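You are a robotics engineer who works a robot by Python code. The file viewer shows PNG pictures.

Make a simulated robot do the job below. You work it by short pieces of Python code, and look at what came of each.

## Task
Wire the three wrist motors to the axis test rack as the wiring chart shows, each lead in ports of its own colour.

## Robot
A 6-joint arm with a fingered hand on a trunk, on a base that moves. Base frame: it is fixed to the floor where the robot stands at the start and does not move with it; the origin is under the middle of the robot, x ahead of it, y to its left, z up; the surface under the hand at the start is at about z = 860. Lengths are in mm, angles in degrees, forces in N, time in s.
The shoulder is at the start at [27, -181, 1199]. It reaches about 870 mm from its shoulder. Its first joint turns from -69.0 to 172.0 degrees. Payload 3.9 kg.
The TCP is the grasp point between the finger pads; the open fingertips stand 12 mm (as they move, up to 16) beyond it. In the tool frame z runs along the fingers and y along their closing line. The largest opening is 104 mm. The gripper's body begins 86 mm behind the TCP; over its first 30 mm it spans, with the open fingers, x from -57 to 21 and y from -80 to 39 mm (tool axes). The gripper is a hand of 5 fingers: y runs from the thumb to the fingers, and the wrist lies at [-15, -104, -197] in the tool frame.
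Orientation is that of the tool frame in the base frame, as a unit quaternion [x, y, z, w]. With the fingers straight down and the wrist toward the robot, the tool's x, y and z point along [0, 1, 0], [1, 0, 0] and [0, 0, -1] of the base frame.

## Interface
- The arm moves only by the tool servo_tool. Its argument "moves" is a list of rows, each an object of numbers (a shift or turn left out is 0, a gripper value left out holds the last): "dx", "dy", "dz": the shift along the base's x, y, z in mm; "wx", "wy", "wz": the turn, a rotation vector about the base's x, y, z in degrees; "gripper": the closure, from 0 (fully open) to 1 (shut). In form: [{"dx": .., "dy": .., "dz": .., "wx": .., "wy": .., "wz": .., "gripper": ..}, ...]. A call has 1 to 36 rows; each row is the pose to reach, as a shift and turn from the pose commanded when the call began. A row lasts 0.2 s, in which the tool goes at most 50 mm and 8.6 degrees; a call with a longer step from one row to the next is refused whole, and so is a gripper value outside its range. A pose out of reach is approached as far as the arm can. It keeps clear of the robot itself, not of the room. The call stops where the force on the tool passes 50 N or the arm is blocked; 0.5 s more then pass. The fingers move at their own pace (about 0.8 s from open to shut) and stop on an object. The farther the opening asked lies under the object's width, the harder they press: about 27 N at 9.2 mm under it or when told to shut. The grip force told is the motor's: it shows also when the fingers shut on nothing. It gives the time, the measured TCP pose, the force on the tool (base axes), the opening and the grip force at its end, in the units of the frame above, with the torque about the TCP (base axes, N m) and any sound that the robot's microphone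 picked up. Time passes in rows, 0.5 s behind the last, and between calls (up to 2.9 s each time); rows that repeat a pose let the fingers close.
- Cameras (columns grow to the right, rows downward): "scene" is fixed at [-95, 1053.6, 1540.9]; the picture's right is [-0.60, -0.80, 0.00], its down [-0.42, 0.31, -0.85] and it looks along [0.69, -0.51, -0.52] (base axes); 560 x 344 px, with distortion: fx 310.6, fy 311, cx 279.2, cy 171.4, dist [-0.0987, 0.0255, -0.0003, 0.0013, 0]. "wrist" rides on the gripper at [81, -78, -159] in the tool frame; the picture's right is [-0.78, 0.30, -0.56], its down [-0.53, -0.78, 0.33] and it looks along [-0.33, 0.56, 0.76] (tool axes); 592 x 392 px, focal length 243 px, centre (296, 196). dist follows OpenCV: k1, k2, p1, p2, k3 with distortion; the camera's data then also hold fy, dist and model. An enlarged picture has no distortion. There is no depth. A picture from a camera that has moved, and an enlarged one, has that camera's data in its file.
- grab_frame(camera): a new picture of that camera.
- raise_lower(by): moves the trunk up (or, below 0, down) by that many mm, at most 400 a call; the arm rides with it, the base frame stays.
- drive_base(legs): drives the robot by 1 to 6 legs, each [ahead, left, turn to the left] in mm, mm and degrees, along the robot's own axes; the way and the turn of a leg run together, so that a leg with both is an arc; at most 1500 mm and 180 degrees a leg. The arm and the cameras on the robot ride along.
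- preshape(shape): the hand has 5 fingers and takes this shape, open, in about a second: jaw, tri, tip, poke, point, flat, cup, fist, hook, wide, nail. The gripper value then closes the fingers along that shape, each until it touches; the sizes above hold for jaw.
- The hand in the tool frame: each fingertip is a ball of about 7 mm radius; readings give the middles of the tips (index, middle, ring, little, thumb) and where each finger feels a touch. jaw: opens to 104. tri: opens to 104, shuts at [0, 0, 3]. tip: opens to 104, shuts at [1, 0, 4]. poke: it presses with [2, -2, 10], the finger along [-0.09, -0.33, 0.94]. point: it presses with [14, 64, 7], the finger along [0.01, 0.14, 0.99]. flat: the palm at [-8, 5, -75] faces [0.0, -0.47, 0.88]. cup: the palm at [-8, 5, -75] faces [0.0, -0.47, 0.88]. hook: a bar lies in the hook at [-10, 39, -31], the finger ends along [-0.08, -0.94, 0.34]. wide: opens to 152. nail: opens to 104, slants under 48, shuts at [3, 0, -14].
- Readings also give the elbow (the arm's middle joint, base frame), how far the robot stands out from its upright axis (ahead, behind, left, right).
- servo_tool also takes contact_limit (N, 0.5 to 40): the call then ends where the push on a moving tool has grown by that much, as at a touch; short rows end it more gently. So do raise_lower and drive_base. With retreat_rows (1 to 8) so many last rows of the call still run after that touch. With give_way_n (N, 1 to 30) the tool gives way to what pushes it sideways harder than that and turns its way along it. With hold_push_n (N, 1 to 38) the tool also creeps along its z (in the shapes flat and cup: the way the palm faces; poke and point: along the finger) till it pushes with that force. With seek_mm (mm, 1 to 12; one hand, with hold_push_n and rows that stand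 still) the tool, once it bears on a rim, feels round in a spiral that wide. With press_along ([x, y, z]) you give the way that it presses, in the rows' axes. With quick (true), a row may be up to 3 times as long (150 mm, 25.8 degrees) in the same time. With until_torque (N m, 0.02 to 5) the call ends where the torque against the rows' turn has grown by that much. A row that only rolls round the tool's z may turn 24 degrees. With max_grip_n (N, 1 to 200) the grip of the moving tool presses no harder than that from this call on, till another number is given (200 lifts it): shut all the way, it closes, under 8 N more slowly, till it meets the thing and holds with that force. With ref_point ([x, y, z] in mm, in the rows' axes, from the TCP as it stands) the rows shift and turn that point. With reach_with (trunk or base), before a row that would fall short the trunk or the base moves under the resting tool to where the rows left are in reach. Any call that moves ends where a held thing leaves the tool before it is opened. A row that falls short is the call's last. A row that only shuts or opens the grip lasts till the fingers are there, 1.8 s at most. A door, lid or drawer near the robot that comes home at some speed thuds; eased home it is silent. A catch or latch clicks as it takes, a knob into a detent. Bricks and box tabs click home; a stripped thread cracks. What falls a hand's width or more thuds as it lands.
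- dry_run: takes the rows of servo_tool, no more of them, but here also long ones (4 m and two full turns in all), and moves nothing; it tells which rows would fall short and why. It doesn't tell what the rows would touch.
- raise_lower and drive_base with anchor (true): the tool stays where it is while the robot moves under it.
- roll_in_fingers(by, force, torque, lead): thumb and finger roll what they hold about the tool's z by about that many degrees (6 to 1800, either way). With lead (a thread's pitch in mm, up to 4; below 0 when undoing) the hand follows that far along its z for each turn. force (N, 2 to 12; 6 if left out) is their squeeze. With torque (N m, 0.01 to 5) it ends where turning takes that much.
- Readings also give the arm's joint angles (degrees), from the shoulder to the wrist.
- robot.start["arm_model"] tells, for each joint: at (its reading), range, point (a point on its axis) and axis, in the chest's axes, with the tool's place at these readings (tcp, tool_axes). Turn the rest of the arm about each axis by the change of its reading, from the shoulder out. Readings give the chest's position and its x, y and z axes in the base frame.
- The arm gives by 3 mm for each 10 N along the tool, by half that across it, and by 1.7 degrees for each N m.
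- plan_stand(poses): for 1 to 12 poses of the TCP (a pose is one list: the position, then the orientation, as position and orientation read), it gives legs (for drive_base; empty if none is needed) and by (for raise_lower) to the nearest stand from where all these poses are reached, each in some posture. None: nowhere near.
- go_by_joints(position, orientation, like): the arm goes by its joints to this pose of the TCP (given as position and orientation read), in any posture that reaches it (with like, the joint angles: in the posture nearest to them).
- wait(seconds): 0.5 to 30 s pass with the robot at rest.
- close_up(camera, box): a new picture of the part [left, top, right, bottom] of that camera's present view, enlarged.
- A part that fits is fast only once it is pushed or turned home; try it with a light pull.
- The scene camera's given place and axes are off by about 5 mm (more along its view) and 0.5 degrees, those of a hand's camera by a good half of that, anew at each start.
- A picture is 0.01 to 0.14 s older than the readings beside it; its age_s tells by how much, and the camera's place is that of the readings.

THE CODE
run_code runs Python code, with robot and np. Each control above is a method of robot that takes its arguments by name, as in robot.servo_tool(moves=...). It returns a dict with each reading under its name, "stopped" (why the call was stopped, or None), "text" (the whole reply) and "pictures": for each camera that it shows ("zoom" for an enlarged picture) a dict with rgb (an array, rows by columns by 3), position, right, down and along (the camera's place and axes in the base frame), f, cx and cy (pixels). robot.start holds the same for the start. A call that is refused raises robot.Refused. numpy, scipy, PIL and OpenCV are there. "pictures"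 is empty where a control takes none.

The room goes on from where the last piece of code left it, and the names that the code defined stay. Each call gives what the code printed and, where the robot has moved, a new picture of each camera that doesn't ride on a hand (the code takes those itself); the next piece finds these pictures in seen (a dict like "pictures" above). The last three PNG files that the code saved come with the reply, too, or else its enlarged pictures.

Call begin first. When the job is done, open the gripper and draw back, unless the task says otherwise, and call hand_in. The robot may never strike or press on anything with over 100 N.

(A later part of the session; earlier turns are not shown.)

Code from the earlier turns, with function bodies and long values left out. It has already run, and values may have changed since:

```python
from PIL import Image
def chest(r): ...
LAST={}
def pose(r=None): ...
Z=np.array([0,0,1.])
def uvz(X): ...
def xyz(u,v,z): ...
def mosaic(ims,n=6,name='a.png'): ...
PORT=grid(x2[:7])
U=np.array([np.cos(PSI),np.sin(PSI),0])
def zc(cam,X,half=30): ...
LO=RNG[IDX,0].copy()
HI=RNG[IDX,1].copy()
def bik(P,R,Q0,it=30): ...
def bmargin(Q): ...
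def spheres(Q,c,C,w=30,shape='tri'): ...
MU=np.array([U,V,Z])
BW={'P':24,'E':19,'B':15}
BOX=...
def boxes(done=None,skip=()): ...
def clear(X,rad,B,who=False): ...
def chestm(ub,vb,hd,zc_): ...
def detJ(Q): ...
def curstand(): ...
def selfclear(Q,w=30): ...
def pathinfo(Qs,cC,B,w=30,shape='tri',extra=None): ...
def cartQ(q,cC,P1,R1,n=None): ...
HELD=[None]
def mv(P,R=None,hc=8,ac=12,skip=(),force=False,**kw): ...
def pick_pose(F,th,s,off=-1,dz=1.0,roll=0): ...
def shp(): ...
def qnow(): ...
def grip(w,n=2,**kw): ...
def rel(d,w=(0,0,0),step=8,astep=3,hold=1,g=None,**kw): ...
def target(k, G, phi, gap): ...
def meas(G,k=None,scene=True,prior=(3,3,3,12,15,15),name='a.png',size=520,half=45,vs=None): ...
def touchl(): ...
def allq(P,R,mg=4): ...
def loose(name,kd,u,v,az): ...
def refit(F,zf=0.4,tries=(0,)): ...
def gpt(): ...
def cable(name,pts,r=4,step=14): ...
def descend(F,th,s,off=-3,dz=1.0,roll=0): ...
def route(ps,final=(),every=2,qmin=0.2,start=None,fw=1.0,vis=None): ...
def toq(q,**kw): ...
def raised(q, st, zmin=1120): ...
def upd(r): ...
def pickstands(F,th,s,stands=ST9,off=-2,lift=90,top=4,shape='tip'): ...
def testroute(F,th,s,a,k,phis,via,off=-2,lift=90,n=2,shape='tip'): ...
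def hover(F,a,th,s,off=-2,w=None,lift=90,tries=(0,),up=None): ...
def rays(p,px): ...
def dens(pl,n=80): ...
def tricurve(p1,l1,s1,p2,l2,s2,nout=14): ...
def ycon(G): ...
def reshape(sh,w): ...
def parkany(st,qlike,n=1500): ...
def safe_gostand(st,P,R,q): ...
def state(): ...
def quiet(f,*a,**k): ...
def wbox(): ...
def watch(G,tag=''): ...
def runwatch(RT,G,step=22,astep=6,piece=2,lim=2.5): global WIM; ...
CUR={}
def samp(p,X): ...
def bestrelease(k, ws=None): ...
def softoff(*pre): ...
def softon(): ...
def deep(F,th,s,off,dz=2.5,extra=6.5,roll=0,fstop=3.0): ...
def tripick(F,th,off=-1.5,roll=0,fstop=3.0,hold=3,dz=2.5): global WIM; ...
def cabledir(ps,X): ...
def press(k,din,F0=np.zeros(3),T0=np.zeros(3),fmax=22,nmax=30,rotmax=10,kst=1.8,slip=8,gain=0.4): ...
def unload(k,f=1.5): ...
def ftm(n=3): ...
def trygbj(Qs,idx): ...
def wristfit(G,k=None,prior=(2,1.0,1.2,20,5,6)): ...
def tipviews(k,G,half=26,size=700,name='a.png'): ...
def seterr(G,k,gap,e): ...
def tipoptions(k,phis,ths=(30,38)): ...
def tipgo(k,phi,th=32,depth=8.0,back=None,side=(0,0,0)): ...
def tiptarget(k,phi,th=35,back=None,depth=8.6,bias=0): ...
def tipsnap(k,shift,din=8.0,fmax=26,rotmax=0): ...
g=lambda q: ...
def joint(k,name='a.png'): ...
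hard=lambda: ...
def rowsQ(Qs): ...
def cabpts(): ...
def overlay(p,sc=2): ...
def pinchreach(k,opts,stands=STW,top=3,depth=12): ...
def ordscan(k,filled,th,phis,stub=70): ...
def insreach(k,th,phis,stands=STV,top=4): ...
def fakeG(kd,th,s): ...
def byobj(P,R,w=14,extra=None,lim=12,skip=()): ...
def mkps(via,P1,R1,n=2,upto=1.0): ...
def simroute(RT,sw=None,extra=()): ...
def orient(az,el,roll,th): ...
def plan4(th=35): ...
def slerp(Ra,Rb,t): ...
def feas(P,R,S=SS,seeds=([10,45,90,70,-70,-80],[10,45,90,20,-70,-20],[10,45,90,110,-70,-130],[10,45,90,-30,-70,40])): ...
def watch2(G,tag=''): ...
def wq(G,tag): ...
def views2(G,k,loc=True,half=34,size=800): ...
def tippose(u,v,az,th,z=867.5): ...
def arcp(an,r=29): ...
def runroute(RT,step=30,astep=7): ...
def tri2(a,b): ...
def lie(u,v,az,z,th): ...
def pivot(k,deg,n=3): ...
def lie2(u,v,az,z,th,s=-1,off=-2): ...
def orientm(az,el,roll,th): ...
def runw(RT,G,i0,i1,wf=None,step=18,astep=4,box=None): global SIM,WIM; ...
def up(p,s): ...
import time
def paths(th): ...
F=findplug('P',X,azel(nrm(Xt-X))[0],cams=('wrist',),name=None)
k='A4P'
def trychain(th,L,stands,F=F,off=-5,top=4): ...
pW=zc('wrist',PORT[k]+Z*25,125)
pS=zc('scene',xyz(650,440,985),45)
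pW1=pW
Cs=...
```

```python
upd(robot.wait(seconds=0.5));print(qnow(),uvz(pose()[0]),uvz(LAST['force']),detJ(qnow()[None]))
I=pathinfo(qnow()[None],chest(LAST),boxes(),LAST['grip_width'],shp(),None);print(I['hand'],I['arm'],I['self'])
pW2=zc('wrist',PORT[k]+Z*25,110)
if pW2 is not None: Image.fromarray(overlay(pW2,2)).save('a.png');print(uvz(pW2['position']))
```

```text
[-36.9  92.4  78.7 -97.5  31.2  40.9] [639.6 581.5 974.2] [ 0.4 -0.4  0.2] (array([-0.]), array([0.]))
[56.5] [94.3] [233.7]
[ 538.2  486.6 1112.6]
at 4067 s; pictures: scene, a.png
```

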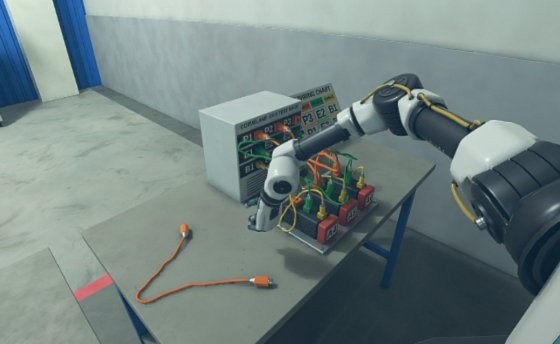

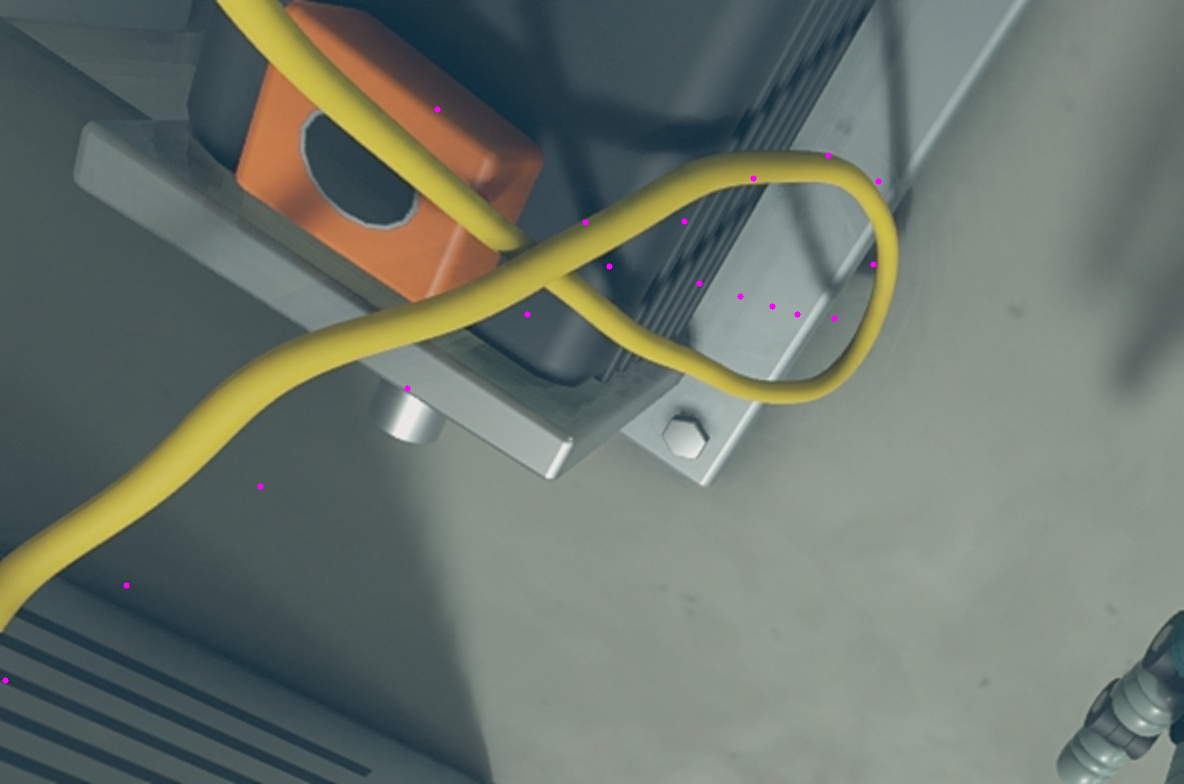

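```python
def tri_pts(p1,l1,s1,p2,l2,s2):
    a=rays(p1,np.array(l1,float)/s1);b=rays(p2,dens(l2)/s2);o=p2['position']-p1['position'];n=np.cross(a[:,None],b[None]);nn=np.linalg.norm(n,axis=2);D=np.abs(n@o)/nn
    t1=np.einsum('ijk,ijk->ij',np.cross(o,b)[None].repeat(len(a),0),n)/nn**2;j=D.argmin(1)
    return [(uvz(p1['position']+a[i]*t1[i,j[i]]).round().astype(int).tolist(),round(D[i,j[i]],1)) for i in range(len(a))]
S1=[(877,445),(872,400),(845,365),(790,349),(730,362),(680,410),(640,455),(590,515),(560,565),(552,610),(575,650)]
S2=[(612,663),(650,635),(668,560),(660,490),(632,420),(620,360),(570,290),(520,245),(460,188)]
print(tri_pts(pW2,[(230,0),(330,105),(420,175),(520,250),(620,330),(700,365),(780,395)],2,pS,S1,2))
print(tri_pts(pW2,[(860,190),(800,165),(720,168),(600,235),(500,285),(400,325),(280,370),(170,470),(60,550)],2,pS,S2,2))
W1a=[(300,0),(215,30),(205,70),(250,160),(350,260),(425,310),(520,350),(620,362),(720,368),(830,362),(920,335)]
W1b=[(940,220),(870,192),(780,235),(720,300),(680,380),(630,445),(613,490),(610,590),(622,700)]
print(tri_pts(pW2,[(230,0),(330,105),(420,175),(520,250),(620,330),(700,365),(780,395)],2,pW1,W1a,2))
print(tri_pts(pW2,[(860,190),(800,165),(720,168),(600,235),(500,285),(400,325),(280,370),(170,470),(60,550)],2,pW1,W1b,2))
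pw3=robot.grab_frame(camera='wrist')['pictures']['wrist'];Image.fromarray(overlay(pw3,2)).save('a.png')
```

```text
[([587, 414, 988], np.float64(0.0)), ([596, 417, 973], np.float64(0.6)), ([600, 425, 965], np.float64(0.6)), ([605, 437, 955], np.float64(0.6)), ([619, 448, 925], np.float64(0.5)), ([643, 455, 857], np.float64(0.1)), ([612, 479, 918], np.float64(0.0))]
[([569, 470, 913], np.float64(0.0)), ([571, 460, 924], np.float64(1.6)), ([585, 446, 909], np.float64(0.0)), ([597, 444, 949], np.float64(0.2)), ([610, 438, 959], np.float64(0.9)), ([621, 431, 968], np.float64(0.8)), ([634, 423, 977], np.float64(0.4)), ([652, 420, 986], np.float64(1.2)), ([672, 412, 990], np.float64(0.2))]
[([585, 417, 994], np.float64(0.8)), ([592, 422, 983], np.float64(0.5)), ([596, 429, 974], np.float64(0.1)), ([602, 439, 963], np.float64(0.0)), ([618, 449, 928], np.float64(0.1)), ([620, 462, 913], np.float64(0.0)), ([603, 480, 942], np.float64(1.4))]
[([565, 472, 939], np.float64(0.0)), ([574, 458, 910], np.float64(0.0)), ([579, 451, 933], np.float64(0.3)), ([593, 447, 959], np.float64(0.3)), ([607, 440, 966], np.float64(0.6)), ([616, 435, 977], np.float64(0.7)), ([628, 427, 985], np.float64(0.6)), ([647, 422, 991], np.float64(1.3)), ([669, 414, 993], np.float64(1.1))]
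at 4067 s; pictures: a.png
```

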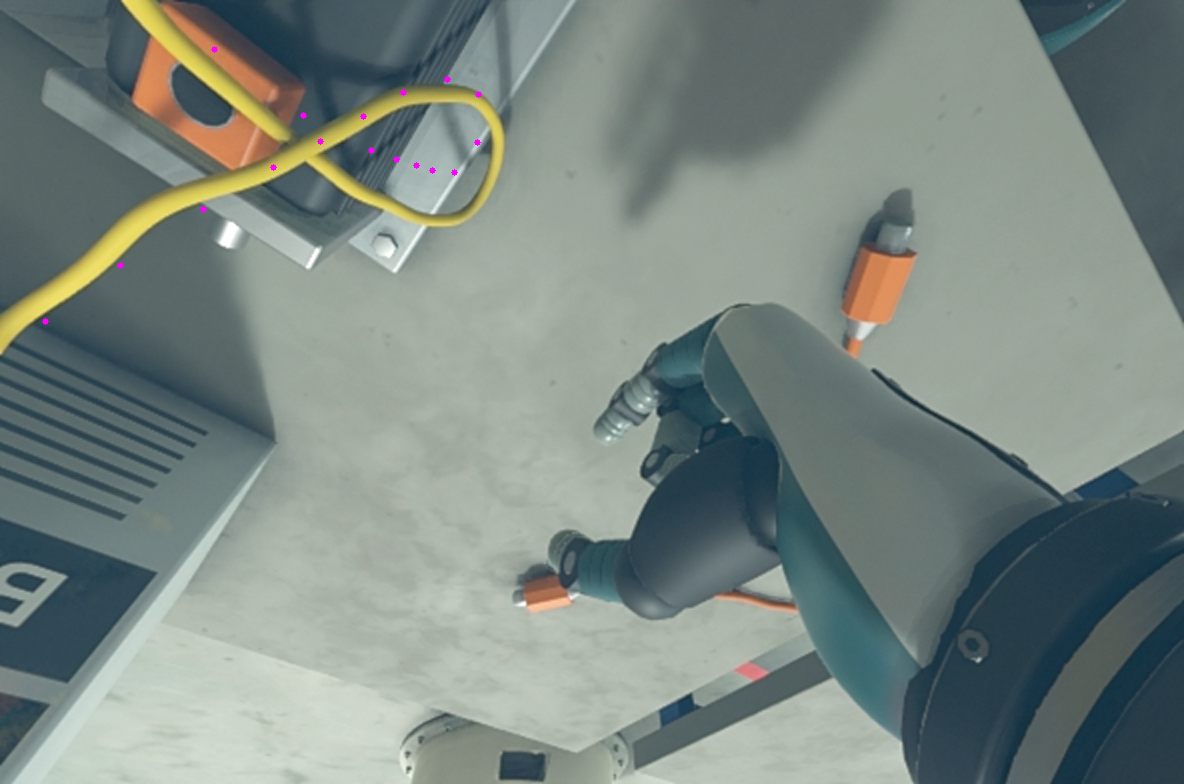

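```python
cable('A4B',[(772,377,987),(730,392,992),(700,403,993),(670,413,992),(650,421,988),(631,425,981),(619,432,972),(608,439,963),(595,446,954),(580,452,935),(570,465,913),(575,476,885),(592,479,874),(612,472,890),(620,460,912),(616,449,930),(603,438,958),(599,427,968),(595,420,977),(587,415,990),(570,411,1005),(550,408,1016),(525,410,1020),(507,415,1005),(504,417,990)],r=2.5)
q0=qnow();cC=chest(LAST)
def showpath(Qs):
    Qs=np.array(Qs);I=pathinfo(Qs,cC,boxes(),LAST['grip_width'],shp(),HELD[0]);d,sv=detJ(Qs)
    for i in range(0,len(Qs),max(1,len(Qs)//8)): print('  ',Qs[i].round(),'d %.3f sv %.3f hand %.0f arm %.0f'%(d[i],sv[i],I['hand'][i],I['arm'][i]),uvz(I['P'][i]).round())
for j in range(6):
    for sg in (-1,1):
        q=q0.copy();q[j]+=10*sg;print(j,sg,'%.3f %.3f'%tuple(x[0] for x in detJ(q[None])),end=' | ')
print()
qb=np.array([9.8,36,74.7,-17,-88.5,-108.8]);showpath([q0+(qb-q0)*t for t in np.linspace(0,1,17)])
```

```text
0 -1 -0.016 0.013 | 0 1 -0.016 0.013 | 1 -1 0.118 0.089 | 1 1 -0.150 0.115 | 2 -1 -0.020 0.014 | 2 1 -0.012 0.010 | 3 -1 0.005 0.004 | 3 1 -0.040 0.028 | 4 -1 -0.011 0.013 | 4 1 -0.021 0.012 | 5 -1 -0.016 0.013 | 5 1 -0.016 0.012 | 
   [-37.  92.  79. -98.  31.  41.] d -0.016 sv 0.013 hand 56 arm 94 [638. 581. 978.]
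   [-31.  85.  78. -87.  16.  22.] d 0.033 sv 0.043 hand 63 arm 74 [ 673.  641. 1017.]
   [-25.  78.  78. -77.   1.   3.] d 0.016 sv 0.021 hand 67 arm 62 [ 708.  663. 1078.]
   [-19.  71.  77. -67. -14. -15.] d -0.072 sv 0.065 hand 69 arm 63 [ 733.  645. 1137.]
   [-14.  64.  77. -57. -29. -34.] d -0.229 sv 0.166 hand 70 arm 76 [ 743.  599. 1171.]
   [ -8.  57.  76. -47. -44. -53.] d -0.442 sv 0.248 hand 39 arm 100 [ 737.  547. 1169.]
   [ -2.  50.  76. -37. -59. -71.] d -0.684 sv 0.277 hand 1 arm 126 [ 716.  509. 1132.]
   [  4.  43.  75. -27. -74. -90.] d -0.916 sv 0.300 hand 26 arm 130 [ 685.  501. 1071.]
   [  10.   36.   75.  -17.  -88. -109.] d -1.091 sv 0.317 hand 65 arm 133 [ 645.  530. 1003.]
at 4067 s; pictures: none, as the robot has not moved
```

```python
def viasearch(qa,qb,n=3000,sd=(25,22,22,45,35,45),hmin=50,seed=0,two=True):
    rs=np.random.RandomState(seed);B=boxes();cC=chest(LAST);out=[];ts=np.linspace(0,1,9)[1:]
    V1=np.clip(qa+(qb-qa)*0.3+rs.randn(n,6)*sd,LO+10,HI-10);V2=np.clip(qa+(qb-qa)*0.68+rs.randn(n,6)*sd,LO+10,HI-10)
    Pa=np.concatenate([qa+(V1[:,None]-qa)*ts[:,None],V1[:,None]+(V2-V1)[:,None]*ts[:,None],V2[:,None]+(qb-V2)[:,None]*ts[:,None]],1)
    d,sv=detJ(Pa.reshape(-1,6));m=(sv*-np.sign(d)).reshape(n,-1);m[:,0]+=0.05;m[:,1]+=0.02;mm=m.min(1)
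    for i in np.argsort(-mm)[:250]:
        I=pathinfo(Pa[i],cC,B,LAST['grip_width'],shp(),HELD[0])
        if I['hand'].min()>hmin and I['arm'].min()>hmin and I['self'].min()>30 and (I['P']@MU.T)[:,1].max()<900: out.append((min(mm[i],0.14)-np.abs(np.diff(Pa[i],axis=0)).max(1).sum()/6000,mm[i],V1[i],V2[i],I['hand'].min(),I['arm'].min()))
    out.sort(key=lambda x:-x[0]);print(len(out),[(round(o[1],2),o[2].round().tolist(),o[3].round().tolist(),round(o[4]),round(o[5])) for o in out[:3]]);return out
P,R=pick_pose(F,5,1,off=-5);Qh=allq(P+Z*130,R,8);print(Qh.round())
qb=[q for q in Qh if q[4]<0 and q[3]>0 and q[0]>-20][0]
o=viasearch(q0,qb,n=12000)
```

```text
[[  18.   58.   56.  -94.  107.   71.]
 [  18.   58.   56.  -94.  107.   71.]
 [  18.   58.   56.  -94.  107.   71.]
 [  13.   61.   82.   97. -104.  -84.]
 [  13.   61.   82.   97. -104.  -84.]
 [  13.   61.   82.   97. -104.  -84.]
 [  13.   61.   82.   97. -104.  -84.]
 [  13.   61.   82.   97. -104.  -84.]
 [  13.   61.   82.   97. -104.  -84.]
 [  13.   61.   82.   97. -104.  -84.]
 [  13.   61.   82.   97. -104.  -84.]
 [  13.   61.   82.   97. -104.  -84.]]
43 [(np.float64(0.02), [-21.0, 90.0, 107.0, 11.0, 21.0, -52.0], [23.0, 66.0, 97.0, 77.0, -55.0, -35.0], 90, 107), (np.float64(0.03), [-47.0, 111.0, 95.0, -9.0, 51.0, -24.0], [14.0, 78.0, 107.0, 38.0, 8.0, -6.0], 76, 108), (np.float64(0.02), [15.0, 83.0, 94.0, 43.0, 7.0, 18.0], [-2.0, 58.0, 98.0, 65.0, -43.0, -17.0], 89, 113)]
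at 4067 s; pictures: none, as the robot has not moved
```

```python
from scipy import ndimage
g2=np.arange(40,136,4.);g3=np.arange(49,135,10.);g4=np.arange(-158,159,6.);g5=np.arange(-109,80,5.)
GG=np.stack(np.meshgrid(g2,g3,g4,g5,indexing='ij'),-1);Qg=np.zeros((GG[...,0].size,6));Qg[:,1:5]=GG.reshape(-1,4)
Ms=np.concatenate([(lambda ds:-np.sign(ds[0])*ds[1])(detJ(Qg[i:i+100000])) for i in range(0,len(Qg),100000)]).reshape(GG.shape[:-1])
ix=lambda q:tuple(int(np.abs(g-x).argmin()) for g,x in zip((g2,g3,g4,g5),q[1:5]))
qa=q0+[0,8,0,0,0,0];print(Ms[ix(qa)],Ms[ix(qb)])
for th_ in (0.1,0.08,0.06,0.05,0.04,0.03,0.02):
    lab,_=ndimage.label(Ms>th_);print(th_,lab[ix(qa)],lab[ix(qb)])
i5=int(np.abs(g5-1).argmin());print('at q5=1, q3=79: rows q2, cols q4',g4[::4]);
for a in range(0,len(g2),3): print(g2[a],(Ms[a,3,::4,i5]*100).round().astype(int))
```

```text
0.09177549936241736 0.20502831812647873
0.1 0 1
0.08 2 1
0.06 2 1
0.05 2 1
0.04 2 1
0.03 1 1
0.02 1 1
at q5=1, q3=79: rows q2, cols q4 [-158. -134. -110.  -86.  -62.  -38.  -14.   10.   34.   58.   82.  106.  130.  154.]
40.0 [ 2  3  1 -1 -4 -5 -3  2  3  2  0 -2 -4 -4]
52.0 [ 2  3  1 -1 -4 -4 -2  2  3  2  0 -2 -4 -3]
64.0 [ 2  3  1 -1 -3 -3 -1  2  3  2  0 -2 -3 -2]
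76.0 [ 2  2  1 -1 -3 -1  0  2  3  2  0 -2 -2 -1]
88.0 [ 1  1  1 -1  0  1  1  2  2  1  0 -1  0  1]
100.0 [ 0 -1 -1  1  3  3  2  1  0 -1  0  2  3  2]
112.0 [-1 -2 -2  1  3  4  3  1 -1 -2  0  2  4  3]
124.0 [-1 -3 -2  1  3  4  3  1 -2 -2  0  2  4  4]
at 4067 s; pictures: none, as the robot has not moved
```

```python
import heapq
def widest(ia,ib):
    C=np.where(Ms>0.025,1/np.maximum(np.minimum(Ms,0.12)-0.02,1e-3)**1.5,np.inf);dist={ia:0};prev={};h=[(0,ia)]
    import itertools;nb=[d for d in itertools.product((-1,0,1),repeat=4) if 0<sum(map(abs,d))<=2];w=np.array([4,10,6,5.]);nl=[np.linalg.norm(w*d) for d in nb]
    while h:
        c,i=heapq.heappop(h)
        if i==ib:break
        if c>dist[i]:continue
        for d,l in zip(nb,nl):
            j=(i[0]+d[0],i[1]+d[1],i[2]+d[2],i[3]+d[3])
            if min(j)<0 or any(a>=b for a,b in zip(j,Ms.shape)) or not np.isfinite(C[j]):continue
            c2=c+l*C[j]
            if c2<dist.get(j,np.inf): dist[j]=c2;prev[j]=i;heapq.heappush(h,(c2,j))
    p=[ib]
    while p[-1]!=ia:p.append(prev[p[-1]])
    return np.array([GG[i] for i in p[::-1]]),np.array([Ms[i] for i in p[::-1]])
t0=time.time();Wp,Wm=widest(ix(qa),ix(qb));print(time.time()-t0,len(Wp))
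for a,m in list(zip(Wp,Wm))[::2]: print(a,round(m,3))
```

```text
19.471851587295532 52
[100.  79. -98.  31.] 0.092
[104.  79. -86.  31.] 0.138
[104.  79. -74.  31.] 0.139
[104.  79. -62.  31.] 0.139
[104.  79. -50.  31.] 0.139
[104.  79. -38.  31.] 0.139
[104.  79. -26.  31.] 0.138
[104.  79. -14.  31.] 0.137
[104.  79.  -2.  36.] 0.145
[104.  99.  10.  36.] 0.14
[104. 119.  22.  36.] 0.123
[100. 129.  34.  36.] 0.1
[ 92. 129.  40.  31.] 0.07
[ 84. 129.  40.  21.] 0.045
[ 76. 129.  40.  11.] 0.036
[ 68. 129.  40.   1.] 0.049
[ 60. 129.  40.  -9.] 0.09
[ 60. 129.  46. -19.] 0.121
[ 60. 129.  46. -29.] 0.128
[ 60. 129.  52. -39.] 0.134
[ 60. 129.  64. -49.] 0.141
[ 60. 129.  76. -59.] 0.144
[ 60. 129.  88. -69.] 0.15
[ 60. 129. 100. -79.] 0.161
[ 60. 109. 100. -89.] 0.204
[ 60.  89. 100. -99.] 0.215
at 4067 s; pictures: none, as the robot has not moved
```

```python
Vp=np.array([[92.4,78.7,-97.5,31.2],[102,79,-92,31],[104,85,-45,33],[104,100,5,36],[100,122,34,36],[86,126,40,24],[68,126,40,1],[60,124,46,-20],[60,115,70,-55],[60,100,92,-85],qb[1:5]])
def build(q1s,q6s,m=5):
    K=np.c_[q1s,Vp,q6s];return np.vstack([K[:1]]+[a+(b-a)*np.linspace(0,1,m+1)[1:,None] for a,b in zip(K,K[1:])])
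B=boxes();cC=chest(LAST);n=len(Vp)
def score(q1s,q6s):
    Qs=build(q1s,q6s,3);I=pathinfo(Qs,cC,B,LAST['grip_width'],shp(),None);h=I['hand'].copy();h[:3]+=30;h[-2:]+=10
    return np.minimum(h,110).min()+np.minimum(I['arm'],110).min()*0.7+np.minimum(h,130).mean()*0.3+min(I['self'].min(),50)-0.05*(np.abs(np.diff(q1s)).sum()+0.5*np.abs(np.diff(q6s)).sum())-0.3*max(0,(I['P']@MU.T)[:,1].max()-900),I
rs=np.random.RandomState(1);q1s=np.linspace(q0[0],qb[0],n);q6s=np.linspace(q0[5],qb[5],n);best=score(q1s,q6s)[0]
for it in range(900):
    c=rs.uniform(1,n-2);w_=np.exp(-((np.arange(n)-c)/rs.uniform(0.6,3))**2);w_[0]=w_[-1]=0
    a1=np.clip(q1s+w_*rs.randn()*10,-58,100);a6=np.clip(q6s+w_*rs.randn()*20,-150,150);s_=score(a1,a6)[0]
    if s_>best: best,q1s,q6s=s_,a1,a6
Qs=build(q1s,q6s);I=pathinfo(Qs,cC,B,LAST['grip_width'],shp(),None);d,sv=detJ(Qs)
for i in range(0,len(Qs),3): print(Qs[i].round(),'d %.3f sv %.3f hand %.0f arm %.0f self %.0f'%(d[i],sv[i],I['hand'][i],I['arm'][i],I['self'][i]),uvz(I['P'][i]).round())
```

```text
[-37.  92.  79. -98.  31.  41.] d -0.016 sv 0.013 hand 56 arm 94 self 234 [638. 581. 978.]
[-21.  98.  79. -94.  31.   4.] d -0.102 sv 0.078 hand 128 arm 185 self 232 [ 716.  677. 1139.]
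[ -8. 102.  80. -83.  31. -22.] d -0.193 sv 0.126 hand 226 arm 242 self 229 [ 724.  744. 1288.]
[ -1. 104.  84. -54.  33. -27.] d -0.292 sv 0.139 hand 340 arm 256 self 228 [ 682.  802. 1392.]
[  4. 104.  91. -25.  34. -38.] d -0.341 sv 0.143 hand 383 arm 261 self 227 [ 610.  856. 1473.]
[  6. 104. 100.   5.  36. -52.] d -0.321 sv 0.138 hand 417 arm 263 self 227 [ 537.  886. 1544.]
[ 14. 102. 113.  22.  36. -56.] d -0.235 sv 0.117 hand 463 arm 254 self 229 [ 439.  899. 1601.]
[ 19.  97. 123.  35.  34. -59.] d -0.150 sv 0.090 hand 472 arm 233 self 232 [ 383.  895. 1628.]
[ 20.  89. 125.  39.  26. -60.] d -0.084 sv 0.057 hand 454 arm 192 self 234 [ 405.  892. 1620.]
[ 21.  79. 126.  40.  15. -62.] d -0.044 sv 0.035 hand 434 arm 154 self 229 [ 451.  892. 1596.]
[ 22.  68. 126.  40.   1. -66.] d -0.054 sv 0.049 hand 417 arm 135 self 217 [ 502.  899. 1554.]
[ 28.  63. 125.  44. -12. -73.] d -0.095 sv 0.095 hand 425 arm 137 self 209 [ 535.  892. 1557.]
[ 31.  60. 122.  51. -27. -79.] d -0.171 sv 0.161 hand 403 arm 138 self 203 [ 582.  897. 1511.]
[ 27.  60. 117.  65. -48. -82.] d -0.288 sv 0.183 hand 345 arm 136 self 203 [ 624.  898. 1359.]
[ 24.  60. 109.  79. -67. -83.] d -0.438 sv 0.194 hand 291 arm 135 self 203 [ 615.  865. 1218.]
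[ 21.  60. 100.  92. -85. -83.] d -0.591 sv 0.207 hand 240 arm 134 self 203 [ 566.  812. 1115.]
[ 16.  60.  89.  95. -96. -84.] d -0.662 sv 0.206 hand 150 arm 130 self 204 [ 541.  732. 1041.]
at 4067 s; pictures: none, as the robot has not moved
```

```python
def followQ(Qs,chunk=3,dq=3.0,tol=14,verbose=True):
    for i in range(chunk,len(Qs)+chunk-1,chunk):
        seg=np.vstack([qnow()[None],Qs[i-chunk+1:i+1]]);Q2=[seg[0]]
        if len(seg)<2:break
        for a,b in zip(seg,seg[1:]):
            m=int(np.abs(b-a).max()/dq)+1;Q2+=[a+(b-a)*t/m for t in range(1,m+1)]
        rows,I=rowsQ(Q2)
        if len(rows)>34 or I['hand'].min()<40 or I['arm'].min()<40: raise RuntimeError('plan %d %s %s'%(len(rows),I['hand'].min(),I['arm'].min()))
        r=upd(robot.servo_tool(moves=rows+rows[-1:]));e=np.abs(qnow()-seg[-1]).max()
        if verbose: print(i,qnow().round(),'err %.0f'%e,'sv %.3f'%(detJ(qnow()[None])[1][0]*-np.sign(detJ(qnow()[None])[0][0])),r['stopped'] or '')
        if r['stopped'] or e>tol: return i
    return None
print(followQ(Qs[:25],dq=2.2))
```

```text
3 [-18.  96.  80. -98.  34.   4.] err 3 sv 0.044 
6 [-10. 104.  80. -81.  30. -23.] err 2 sv 0.134 
9 [  1. 103.  84. -57.  34. -26.] err 2 sv 0.134 
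12 [  4. 104.  91. -25.  34. -38.] err 0 sv 0.142 
15 [  7. 104. 100.   4.  36. -52.] err 1 sv 0.135 
18 [ 14. 102. 113.  22.  36. -56.] err 0 sv 0.117 
21 [ 19.  98. 122.  35.  34. -59.] err 1 sv 0.092 
24 [ 21.  88. 126.  38.  25. -59.] err 1 sv 0.055 
None
at 4094 s; pictures: scene
```

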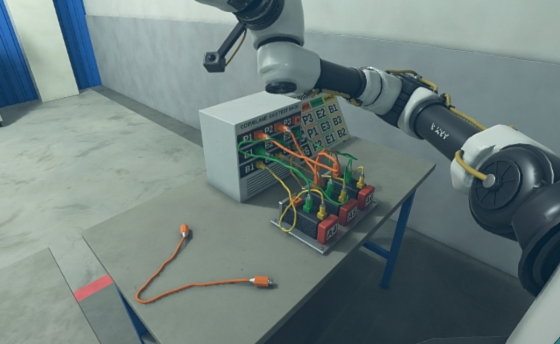

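```python
x=followQ(Qs[24:37],chunk=2,dq=1.3,tol=12);print(x)
if x is None: print(followQ(Qs[36:],dq=2.6));print(uvz(pose()[0]),qnow())
```

```text
2 [ 20.  83. 126.  41.  20. -62.] err 1 sv 0.041 
4 [ 21.  76. 126.  43.  10. -66.] err 3 sv 0.034 
6 [ 22.  68. 126.  39.   0. -65.] err 1 sv 0.051 
8 [ 26.  64. 125.  44.  -8. -72.] err 2 sv 0.081 
10 [ 29.  62. 124.  44. -15. -75.] err 1 sv 0.109 
12 [ 30.  60. 122.  51. -27. -78.] err 0 sv 0.161 
None
3 [ 27.  60. 117.  65. -48. -81.] err 0 sv 0.184 
6 [ 24.  60. 109.  79. -67. -83.] err 0 sv 0.193 
9 [ 21.  60. 100.  92. -85. -83.] err 0 sv 0.208 
12 [ 16.  60.  89.  95. -96. -84.] err 0 sv 0.206 
15 [  13.   61.   82.   97. -104.  -84.] err 0 sv 0.200 
None
[ 516.7  677.4 1003.3] [  13.3   60.7   81.8   97.1 -103.7  -84.5]
at 4117 s; pictures: scene
```

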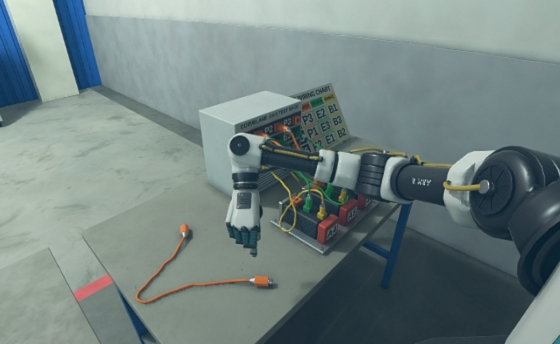

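```python
for k_ in [k_ for k_ in BOX if k_.startswith('Lo1a')]: BOX.pop(k_)
def simfrom(RT,st,q,PR,extra=()):
    sw=dict(RT['sw']);st=np.array(st,float);P,R=PR;B=boxes();ps=list(RT['ps'])+list(extra)
    def rep(tag,Qs,cCs):
        o=[clear(spheres(q_[None],*cC)[0][0],spheres(q_[None],*cC)[1],B,True) for q_,cC in zip(Qs,cCs)];Qs=np.array(Qs);print(tag,'arm',min(o),'sv %.2f mg %.0f self %.0f'%(detJ(Qs)[1].min(),bmargin(Qs).min(),selfclear(Qs).min()),Qs[-1].round())
    for i in range(len(ps)+1):
        if i in sw:
            S=np.array(sw[i],float);Qs=[];cs=[]
            for s in np.linspace(0,1,13)[1:]:
                cC=chestm(*(st+(S-st)*s));c,C=cC;Q,e=bik((C.T@(P-c))[None],(C.T@R)[None],q[None],30);q=Q[0];Qs.append(q);cs.append(cC)
            st=S;rep('sw%d'%i,Qs,cs)
        if i<len(ps):
            cC=chestm(*st);Q=cartQ(q,cC,*ps[i])
            if Q is None: print('no path',i);return
            rep(' p%d'%i,list(Q),[cC]*len(Q));q=Q[-1];P,R=ps[i]
th=5;P,R=pick_pose(F,th,1,off=-6);st0=np.array(curstand());qp=cartQ(qnow(),chest(LAST),P,R)[-1];print(qp,bmargin(qp))
Gf=fakeG('P',35,1);softoff('A4B','A4E')
for phi in (-65,-80,-95,-116): print(phi,[{a_:b_[0] for a_,b_ in byobj(*target(k,fakeG('P',t_,1),phi,-13),w=17,skip=(k,),lim=20).items()} for t_ in (20,38)])
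ex=[target(k,Gf,-90,30),target(k,Gf,-90,-15)]
C_={'a':[((515,660,905),205,0,12),((520,650,950),200,-10,42),((530,640,980),200,-30,75),((545,620,990),200,-60,90),((570,600,990),200,-90,90)],
    'b':[((520,660,905),212,-5,12),((535,650,950),212,-15,42),((550,640,980),212,-35,75),((565,620,990),210,-62,90),((585,600,990),205,-90,90)]}
RR={}
for nm,L in C_.items():
    ps=[(xyz(*p),orient(az,el,ro,th)) for p,az,el,ro in L]+[(xyz(600,560,1005),orient(185,-90,90,33))]
    print(nm,[{a_:b_[0] for a_,b_ in byobj(p_,r_,w=17,lim=25).items()} for p_,r_ in ps])
    RR[nm]=route(ps,ex,every=1,qmin=0.3,start=(st0,qp,(P,R)))
    if RR[nm]: simfrom(RR[nm],st0,qp,(P,R),ex)
softon()
```

```text
[  18.7   44.7   61.5   76.3 -101.8 -101.7] 13.190499620410932
-65 [{'plugA4E': -3.0}, {'plugA4E': -5.8}]
-80 [{'plugA4E': 5.0}, {'plugA4E': 4.9}]
-95 [{'plugA4E': 11.1}, {'plugA4E': 10.0}]
-116 [{}, {'plugA4E': 19.3}]
a [{}, {}, {}, {}, {}, {}]
route 1.57 path 0.59 final 1.50 [(2, [-110.0, 800.0, 42.0, 1340.0])] [ -5.  54.  72.  -9. -70.  30.]
 p0 arm (113.2, 'CA4X_0', 16) sv 0.19 mg 13 self 143 [  5.  53.  82.  78. -90. -77.]
 p1 arm (126.8, 'CA5P_8', 9) sv 0.21 mg 18 self 149 [ -1.  47. 105.  41. -97. -55.]
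sw2 arm (174.8, 'CA5P_8', 6) sv 0.22 mg 16 self 138 [  9.  45.  95.  38. -99. -62.]
 p2 arm (176.0, 'table', 12) sv 0.25 mg 15 self 38 [  9.  25.  92. -18. -94. -59.]
 p3 arm (107.8, 'table', 15) sv 0.38 mg 21 self 27 [  5.  23.  84. -45. -79. -26.]
 p4 arm (56.9, 'table', 15) sv 0.36 mg 36 self 27 [  1.  27.  76. -63. -68.  14.]
 p5 arm (56.9, 'table', 15) sv 0.33 mg 34 self 47 [  9.  38.  80. -26. -81.  15.]
 p6 arm (94.3, 'CA5P_7', 19) sv 0.15 mg 34 self 103 [-11.  63.  80.  -0. -75.  32.]
 p7 arm (93.0, 'plugA4E', 19) sv 0.15 mg 40 self 179 [ -5.  54.  72.  -9. -70.  30.]
b [{}, {}, {}, {}, {}, {}]
route 1.68 path 0.70 final 1.50 [(2, [-110.0, 800.0, 42.0, 1340.0])] [ -5.  54.  72.  -9. -70.  30.]
 p0 arm (113.2, 'CA4X_0', 16) sv 0.19 mg 13 self 143 [  2.  55.  84.  80. -87. -84.]
 p1 arm (122.6, 'CA5P_8', 9) sv 0.19 mg 28 self 173 [ -7.  53. 108.  44. -86. -62.]
sw2 arm (165.3, 'CA5P_8', 8) sv 0.20 mg 25 self 160 [  4.  49.  98.  42. -90. -70.]
 p2 arm (176.0, 'table', 15) sv 0.23 mg 25 self 65 [  2.  30.  98. -13. -83. -60.]
 p3 arm (105.4, 'table', 15) sv 0.35 mg 32 self 48 [  0.  27.  87. -42. -69. -26.]
 p4 arm (57.2, 'table', 15) sv 0.34 mg 46 self 48 [ -0.  29.  76. -62. -63.  15.]
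 p5 arm (57.2, 'table', 15) sv 0.33 mg 34 self 58 [  9.  38.  80. -26. -81.  15.]
 p6 arm (94.3, 'CA5P_7', 19) sv 0.15 mg 34 self 103 [-11.  63.  80.  -0. -75.  32.]
 p7 arm (93.0, 'plugA4E', 19) sv 0.15 mg 40 self 179 [ -5.  54.  72.  -9. -70.  30.]
at 4117 s; pictures: none, as the robot has not moved
```

```python
softoff('A4B','A4E');simfrom(dict(RR['b'],sw=[]),st0,qp,(P,R),ex);softon()
th0=5;OFF=-6;P,R=pick_pose(F,th0,1,off=OFF)
grip(BW['P']+14,max_grip_n=200)
mv(P+Z*(BW['P']+7),R,hc=1,ac=5,step=20,skip=('table',));upd(robot.wait(seconds=0.5))
F2=refit(F);pw=robot.grab_frame(camera='wrist')['pictures']['wrist'];mosaic(F2['ims']+[pw['rgb']],name='a.png');print(qnow())
```

```text
p0 arm (113.2, 'CA4X_0', 16) sv 0.19 mg 13 self 143 [  2.  55.  84.  80. -87. -84.]
 p1 arm (122.6, 'CA5P_8', 9) sv 0.19 mg 28 self 173 [ -7.  53. 108.  44. -86. -62.]
 p2 arm (163.0, 'CA5P_8', 8) sv 0.19 mg 26 self 52 [ -5.  28. 105. -17. -84. -58.]
 p3 arm (105.4, 'table', 15) sv 0.35 mg 31 self 34 [ -6.  25.  93. -45. -71. -24.]
 p4 arm (57.5, 'table', 15) sv 0.36 mg 44 self 34 [ -7.  27.  82. -64. -66.  16.]
 p5 arm (57.5, 'table', 15) sv 0.33 mg 30 self 47 [  0.  38.  89. -26. -85.  19.]
no path 6
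refit [506.5 671.4 871.8] (-140.5, 1.2) d [ 3.9 -0.7 -0.4  0.4 -1.2  0.7] cost 12
[  15.6   48.8   69.4   82.1 -102.5  -95.8]
at 4120 s; pictures: scene, a.png
```

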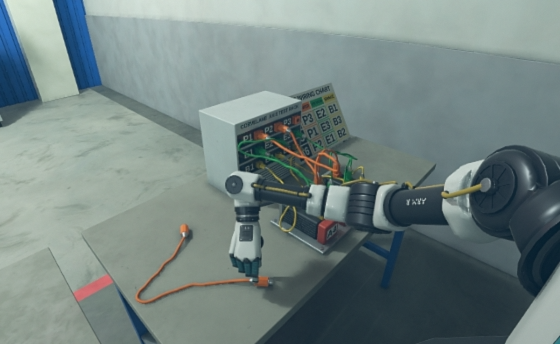

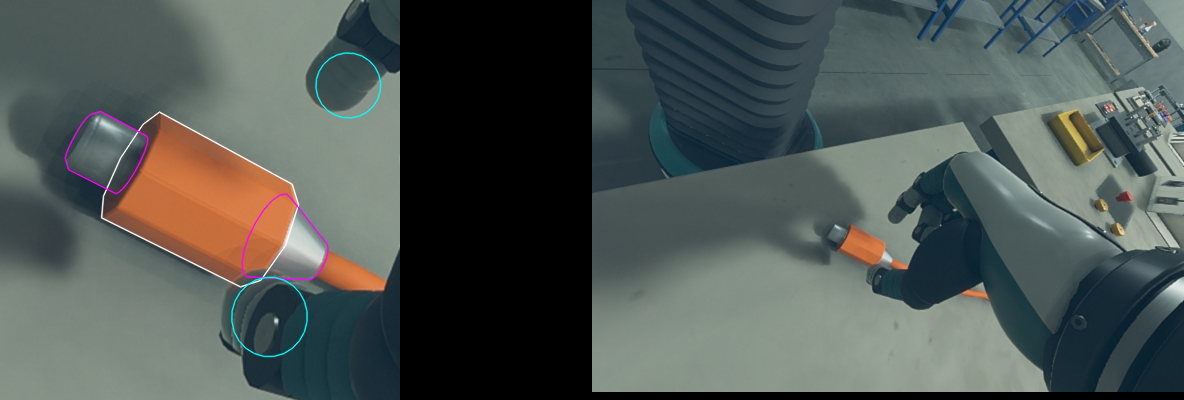

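```python
grip(BW['P']+9,3)
descend(F2,th0,1,off=OFF,dz=-1.0)
upd(robot.servo_tool(moves=[{'gripper':1}]*4,max_grip_n=27));upd(robot.wait(seconds=1.0));print(state(),touchl());rel([0,0,7],hold=2,step=5)
G=meas(F2,None,scene=True,size=500);WIM=[];G=watch(G,'pick');CUR['G']=G;print(state(),touchl())
```

```text
down: z 875.5 (aim 874.5) left 0.0 F [0.1 0.2 0. ] 
gf 27.1 w 17.3 I [-0.3 16.1  4.2] M [ -7.9  -2.8 -58.1] T [  0.2 -15.3   3.4] ['touch: [[0.1, 12.0, 4.1], -, -, -, [0.4, -12.0, 2.9]]']
in hand c [4.8 0.6 4. ] theta 4.5 side -0.6 | sd [0.2 0.3 0.5 1.3 0.4 0.3] cost 24
  pick ct [5.  0.4 3.6] th 3 side -1 beyond [-0.8 -0. ] gf 27 F [ 0.1 -0.3  0.3] cost 15
gf 27.1 w 17.3 I [-0.3 16.1  4.2] M [ -7.9  -2.8 -58.1] T [  0.2 -15.3   3.4] ['touch: [[-0.7, 12.0, 4.1], -, -, -, [-0.5, -12.5, 3.0]]']
at 4130 s; pictures: scene, a.png
```

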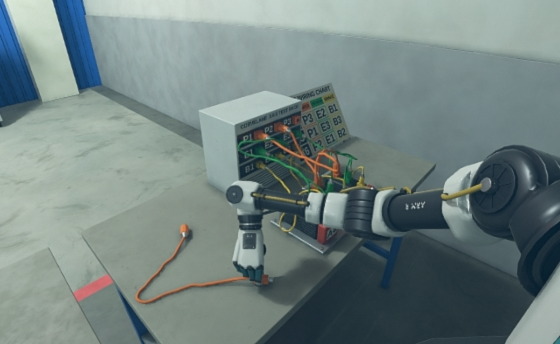

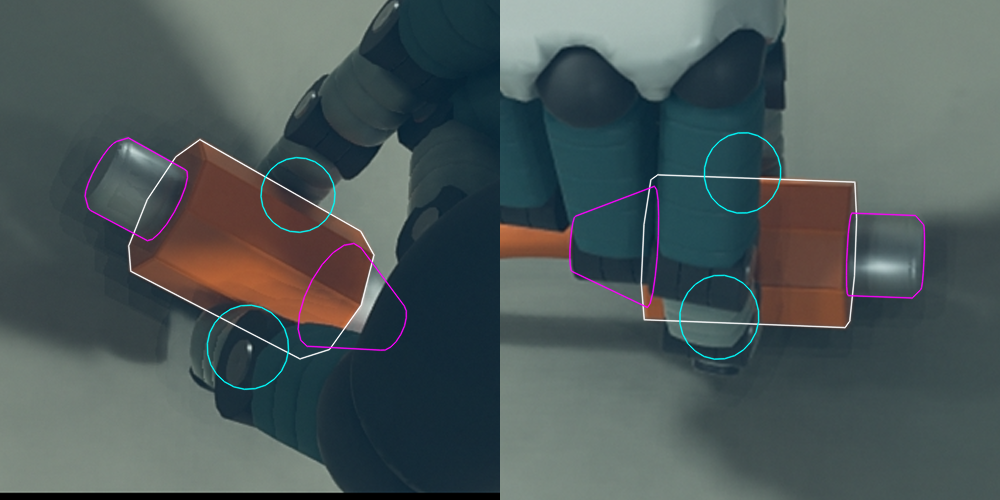

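```python
RT=dict(RR['b']);G=runw(RT,G,0,5,wf=wq,step=22,astep=7,box=[130,170,330,320])
G=watch2(G,'up');print(state(),touchl(),qnow());mosaic([WIM[-1]],name='a.png')
```

```text
follow: hand 7 arm 112 self 151 sv 0.20 mg 14
   0 gf 27.4 w 17.2 I [-0.3 16.1  4.2] M [ -7.9  -2.8 -58.1] T [  0.2 -15.3   3.4] ['touch: [[0.4, 12.4, 3.9], -, -, -, [-0.6, -11.6, 2.9]]'] [ 0.1 -0.4 -0.7]
follow: hand 31 arm 119 self 175 sv 0.18 mg 29
   1 gf 27.0 w 17.1 I [-0.3 16.1  4.2] M [ -7.9  -2.8 -58.1] T [  0.7 -16.9   2.6] ['touch: [[0.2, 12.0, 4.3], -, -, -, [0.1, -12.1, 3.1]]'] [-0.8  0.2 -0.1]
follow: hand 72 arm 176 self 64 sv 0.22 mg 26
   2 gf 27.2 w 17.2 I [-0.3 16.1  4.2] M [ -7.9  -2.8 -58.1] T [ -0.7 -16.8   3.2] ['touch: [[-0.1, 11.7, 3.8], -, -, -, [-0.3, -11.9, 2.6]]'] [-0.5 -0.  -0.4]
follow: hand 78 arm 105 self 47 sv 0.35 mg 32
   3 gf 27.2 w 17.2 I [-0.3 16.1  4.2] M [ -7.9  -2.8 -58.1] T [  0.6 -17.1   3.1] ['touch: [[0.5, 12.0, 4.0], -, -, -, [1.1, -11.1, 2.8]]'] [ 0.2 -1.3  0. ]
follow: hand 29 arm 57 self 48 sv 0.34 mg 45
   4 gf 27.1 w 16.9 I [-0.3 16.1  4.2] M [ -7.9  -2.8 -58.1] T [ -2.5 -15.7   2. ] ['touch: [[0.5, 11.7, 3.0], -, -, -, [-1.5, -11.5, 2.6]]'] [-0.1  0.8 -0.2]
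  up ct [4.2 0.2 5.4] th 15 side -10 beyond [-0.   1.5] gf 27 w 16.9 dir (-108.2, -75.3) cost 148 ['touch: [[0.5, 11.7, 3.0], -, -, -, [-1.5, -11.5, 2.6]]']
gf 27.1 w 16.9 I [-0.3 16.1  4.2] M [ -7.9  -2.8 -58.1] T [ -2.5 -15.7   2. ] ['touch: [[0.5, 11.7, 3.0], -, -, -, [-1.5, -11.5, 2.6]]'] [ -1.1  29.4  76.7 -62.5 -63.2  15.4]
at 4154 s; pictures: scene, c.png, b.png, a.png
```

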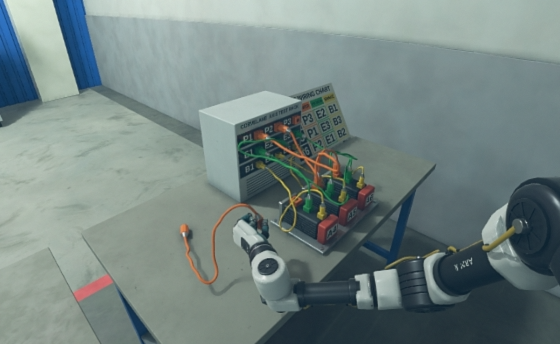

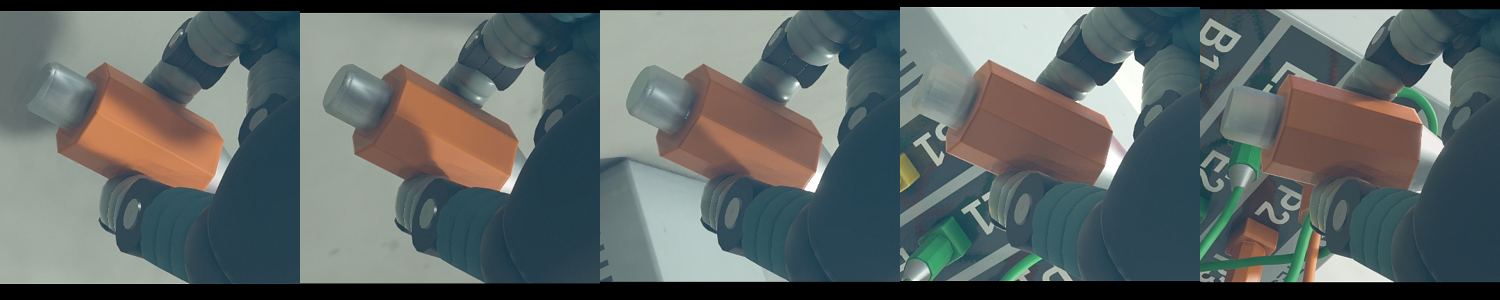

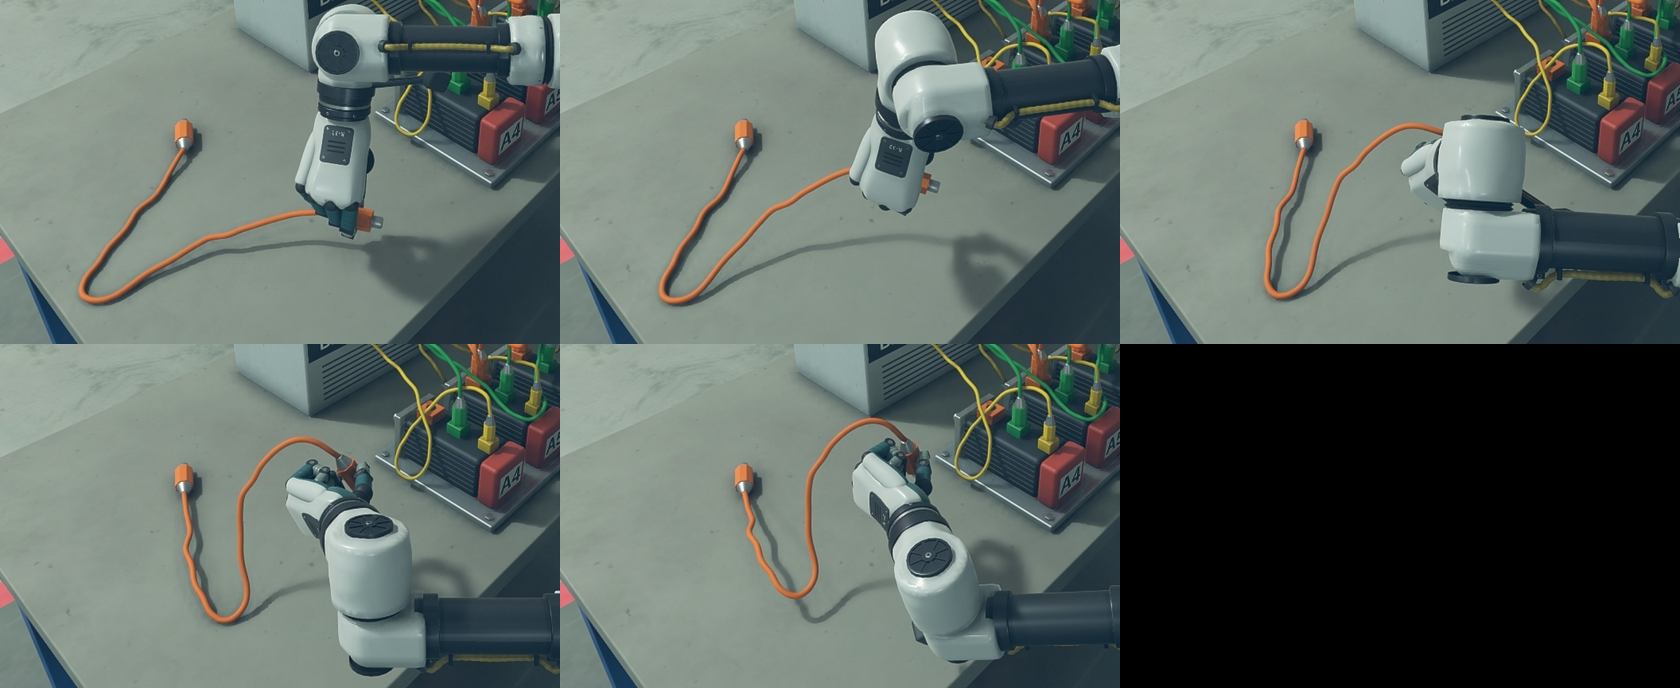

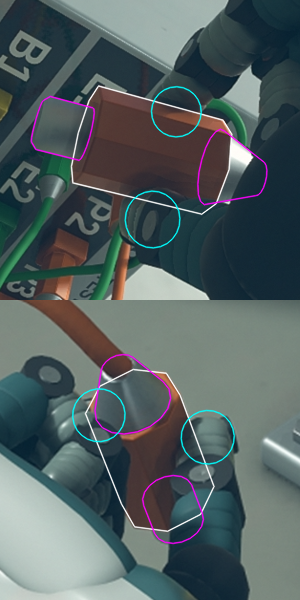

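```python
ps=[(xyz(600,585,1000),orient(180,-90,90,18)),(xyz(610,560,1005),orient(163,-90,90,28))]
softoff('A4B','A4E');ex=[target(k,Gf,-105,30),target(k,Gf,-105,-15)]
RT=route(ps,ex,every=1,qmin=0.3,vis=1);simroute(RT,extra=ex);softon()
G=runw(RT,G,0,2,wf=watch2,step=20,astep=6,box=[160,170,330,290]);print(state(),touchl())
```

```text
route 1.67 path 0.70 final 1.32 [(2, [-110.0, 725.0, 42.0, 1340.0])] [ 20.  38.  57. -28. -82.  26.]
 p0 arm (59.7, 'table', 15) sv 0.33 mg 35 self 47 [ 18.  27.  63. -51. -80.  15.]
 p1 arm (110.6, 'table', 15) sv 0.25 mg 27 self 47 [ 31.  29.  49. -43. -87.  23.]
sw2 arm (149.1, 'table', 15) sv 0.21 mg 17 self 51 [ 40.  22.  39. -51. -88.  26.]
 p2 arm (115.4, 'CA5P_6', 19) sv 0.21 mg 17 self 51 [ 20.  41.  64. -24. -88.  22.]
 p3 arm (104.6, 'plugA4E', 19) sv 0.26 mg 27 self 110 [ 20.  38.  57. -28. -82.  26.]
follow: hand 30 arm 58 self 48 sv 0.32 mg 35
  0 ct [6.4 0.  3.6] th 13 side -3 beyond [-2.1 -0.7] gf 28 w 16.9 dir (117.7, -83.9) cost 111 ['touch: [[0.0, 12.1, 3.3], -, -, -, [0.8, -12.4, 3.2]]']
follow: hand 83 arm 113 self 50 sv 0.25 mg 26
  1 ct [5.2 0.2 5.1] th 16 side -4 beyond [-0.6  0.3] gf 27 w 16.8 dir (89.0, -77.5) cost 110 ['touch: [[-0.4, 12.3, 2.7], -, -, -, [-0.3, -12.1, 3.0]]']
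gf 27.2 w 16.8 I [-0.3 16.1  4.2] M [ -7.9  -2.8 -58.1] T [  0.1 -15.7   3.3] ['touch: [[-0.4, 12.3, 2.7], -, -, -, [-0.3, -12.1, 3.0]]']
at 4161 s; pictures: scene, c.png, b.png
```

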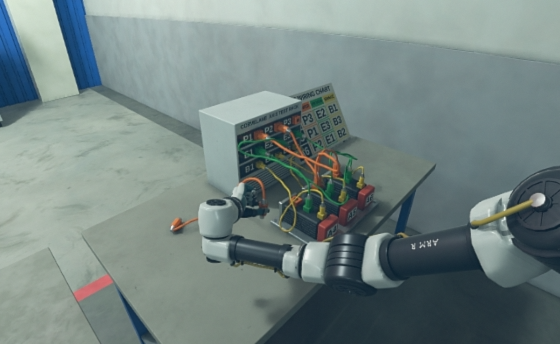

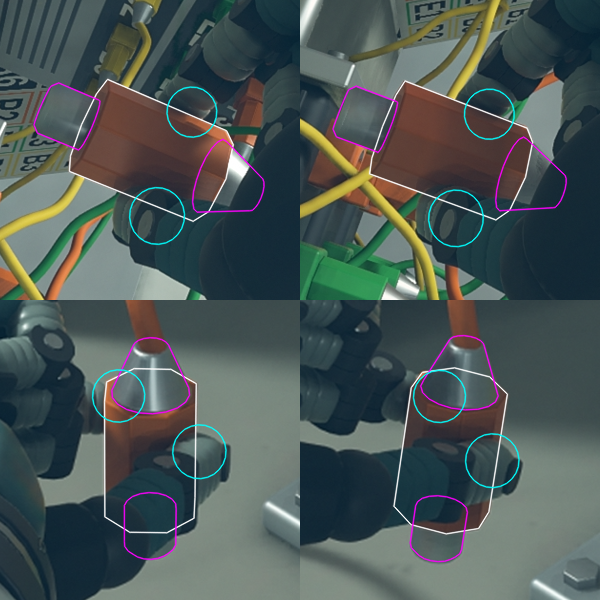

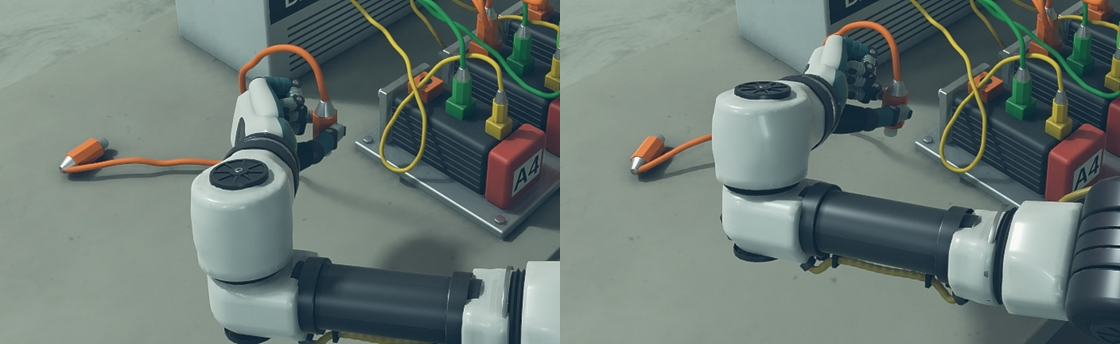

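```python
WIM=[]
upd(robot.servo_tool(moves=[{'gripper':1}]*4,max_grip_n=13));G=watch2(G,'13a');upd(robot.wait(seconds=3));G=watch2(G,'13b');print(state(),touchl());mosaic(WIM,name='c.png')
```

```text
13a ct [ 5.3 -0.2  5.4] th 20 side -8 beyond [-0.4  0.6] gf 13 w 18.7 dir (118.7, -78.8) cost 99 ['touch: [[0.2, 11.9, 4.1], -, -, -, [-1.5, -11.8, 2.9]]']
  13b ct [ 6.2 -0.6  4.8] th 23 side -4 beyond [-1.7 -0.4] gf 13 w 18.4 dir (113.3, -83.6) cost 109 ['touch: [[-0.5, 12.0, 3.8], -, -, -, [0.2, -12.2, 3.2]]']
gf 12.7 w 18.4 I [-0.4 16.   3.8] M [ -7.9  -2.8 -58.1] T [  0.  -17.2   2.6] ['touch: [[-0.5, 12.0, 3.8], -, -, -, [0.2, -12.2, 3.2]]']
at 4167 s; pictures: scene, c.png
```

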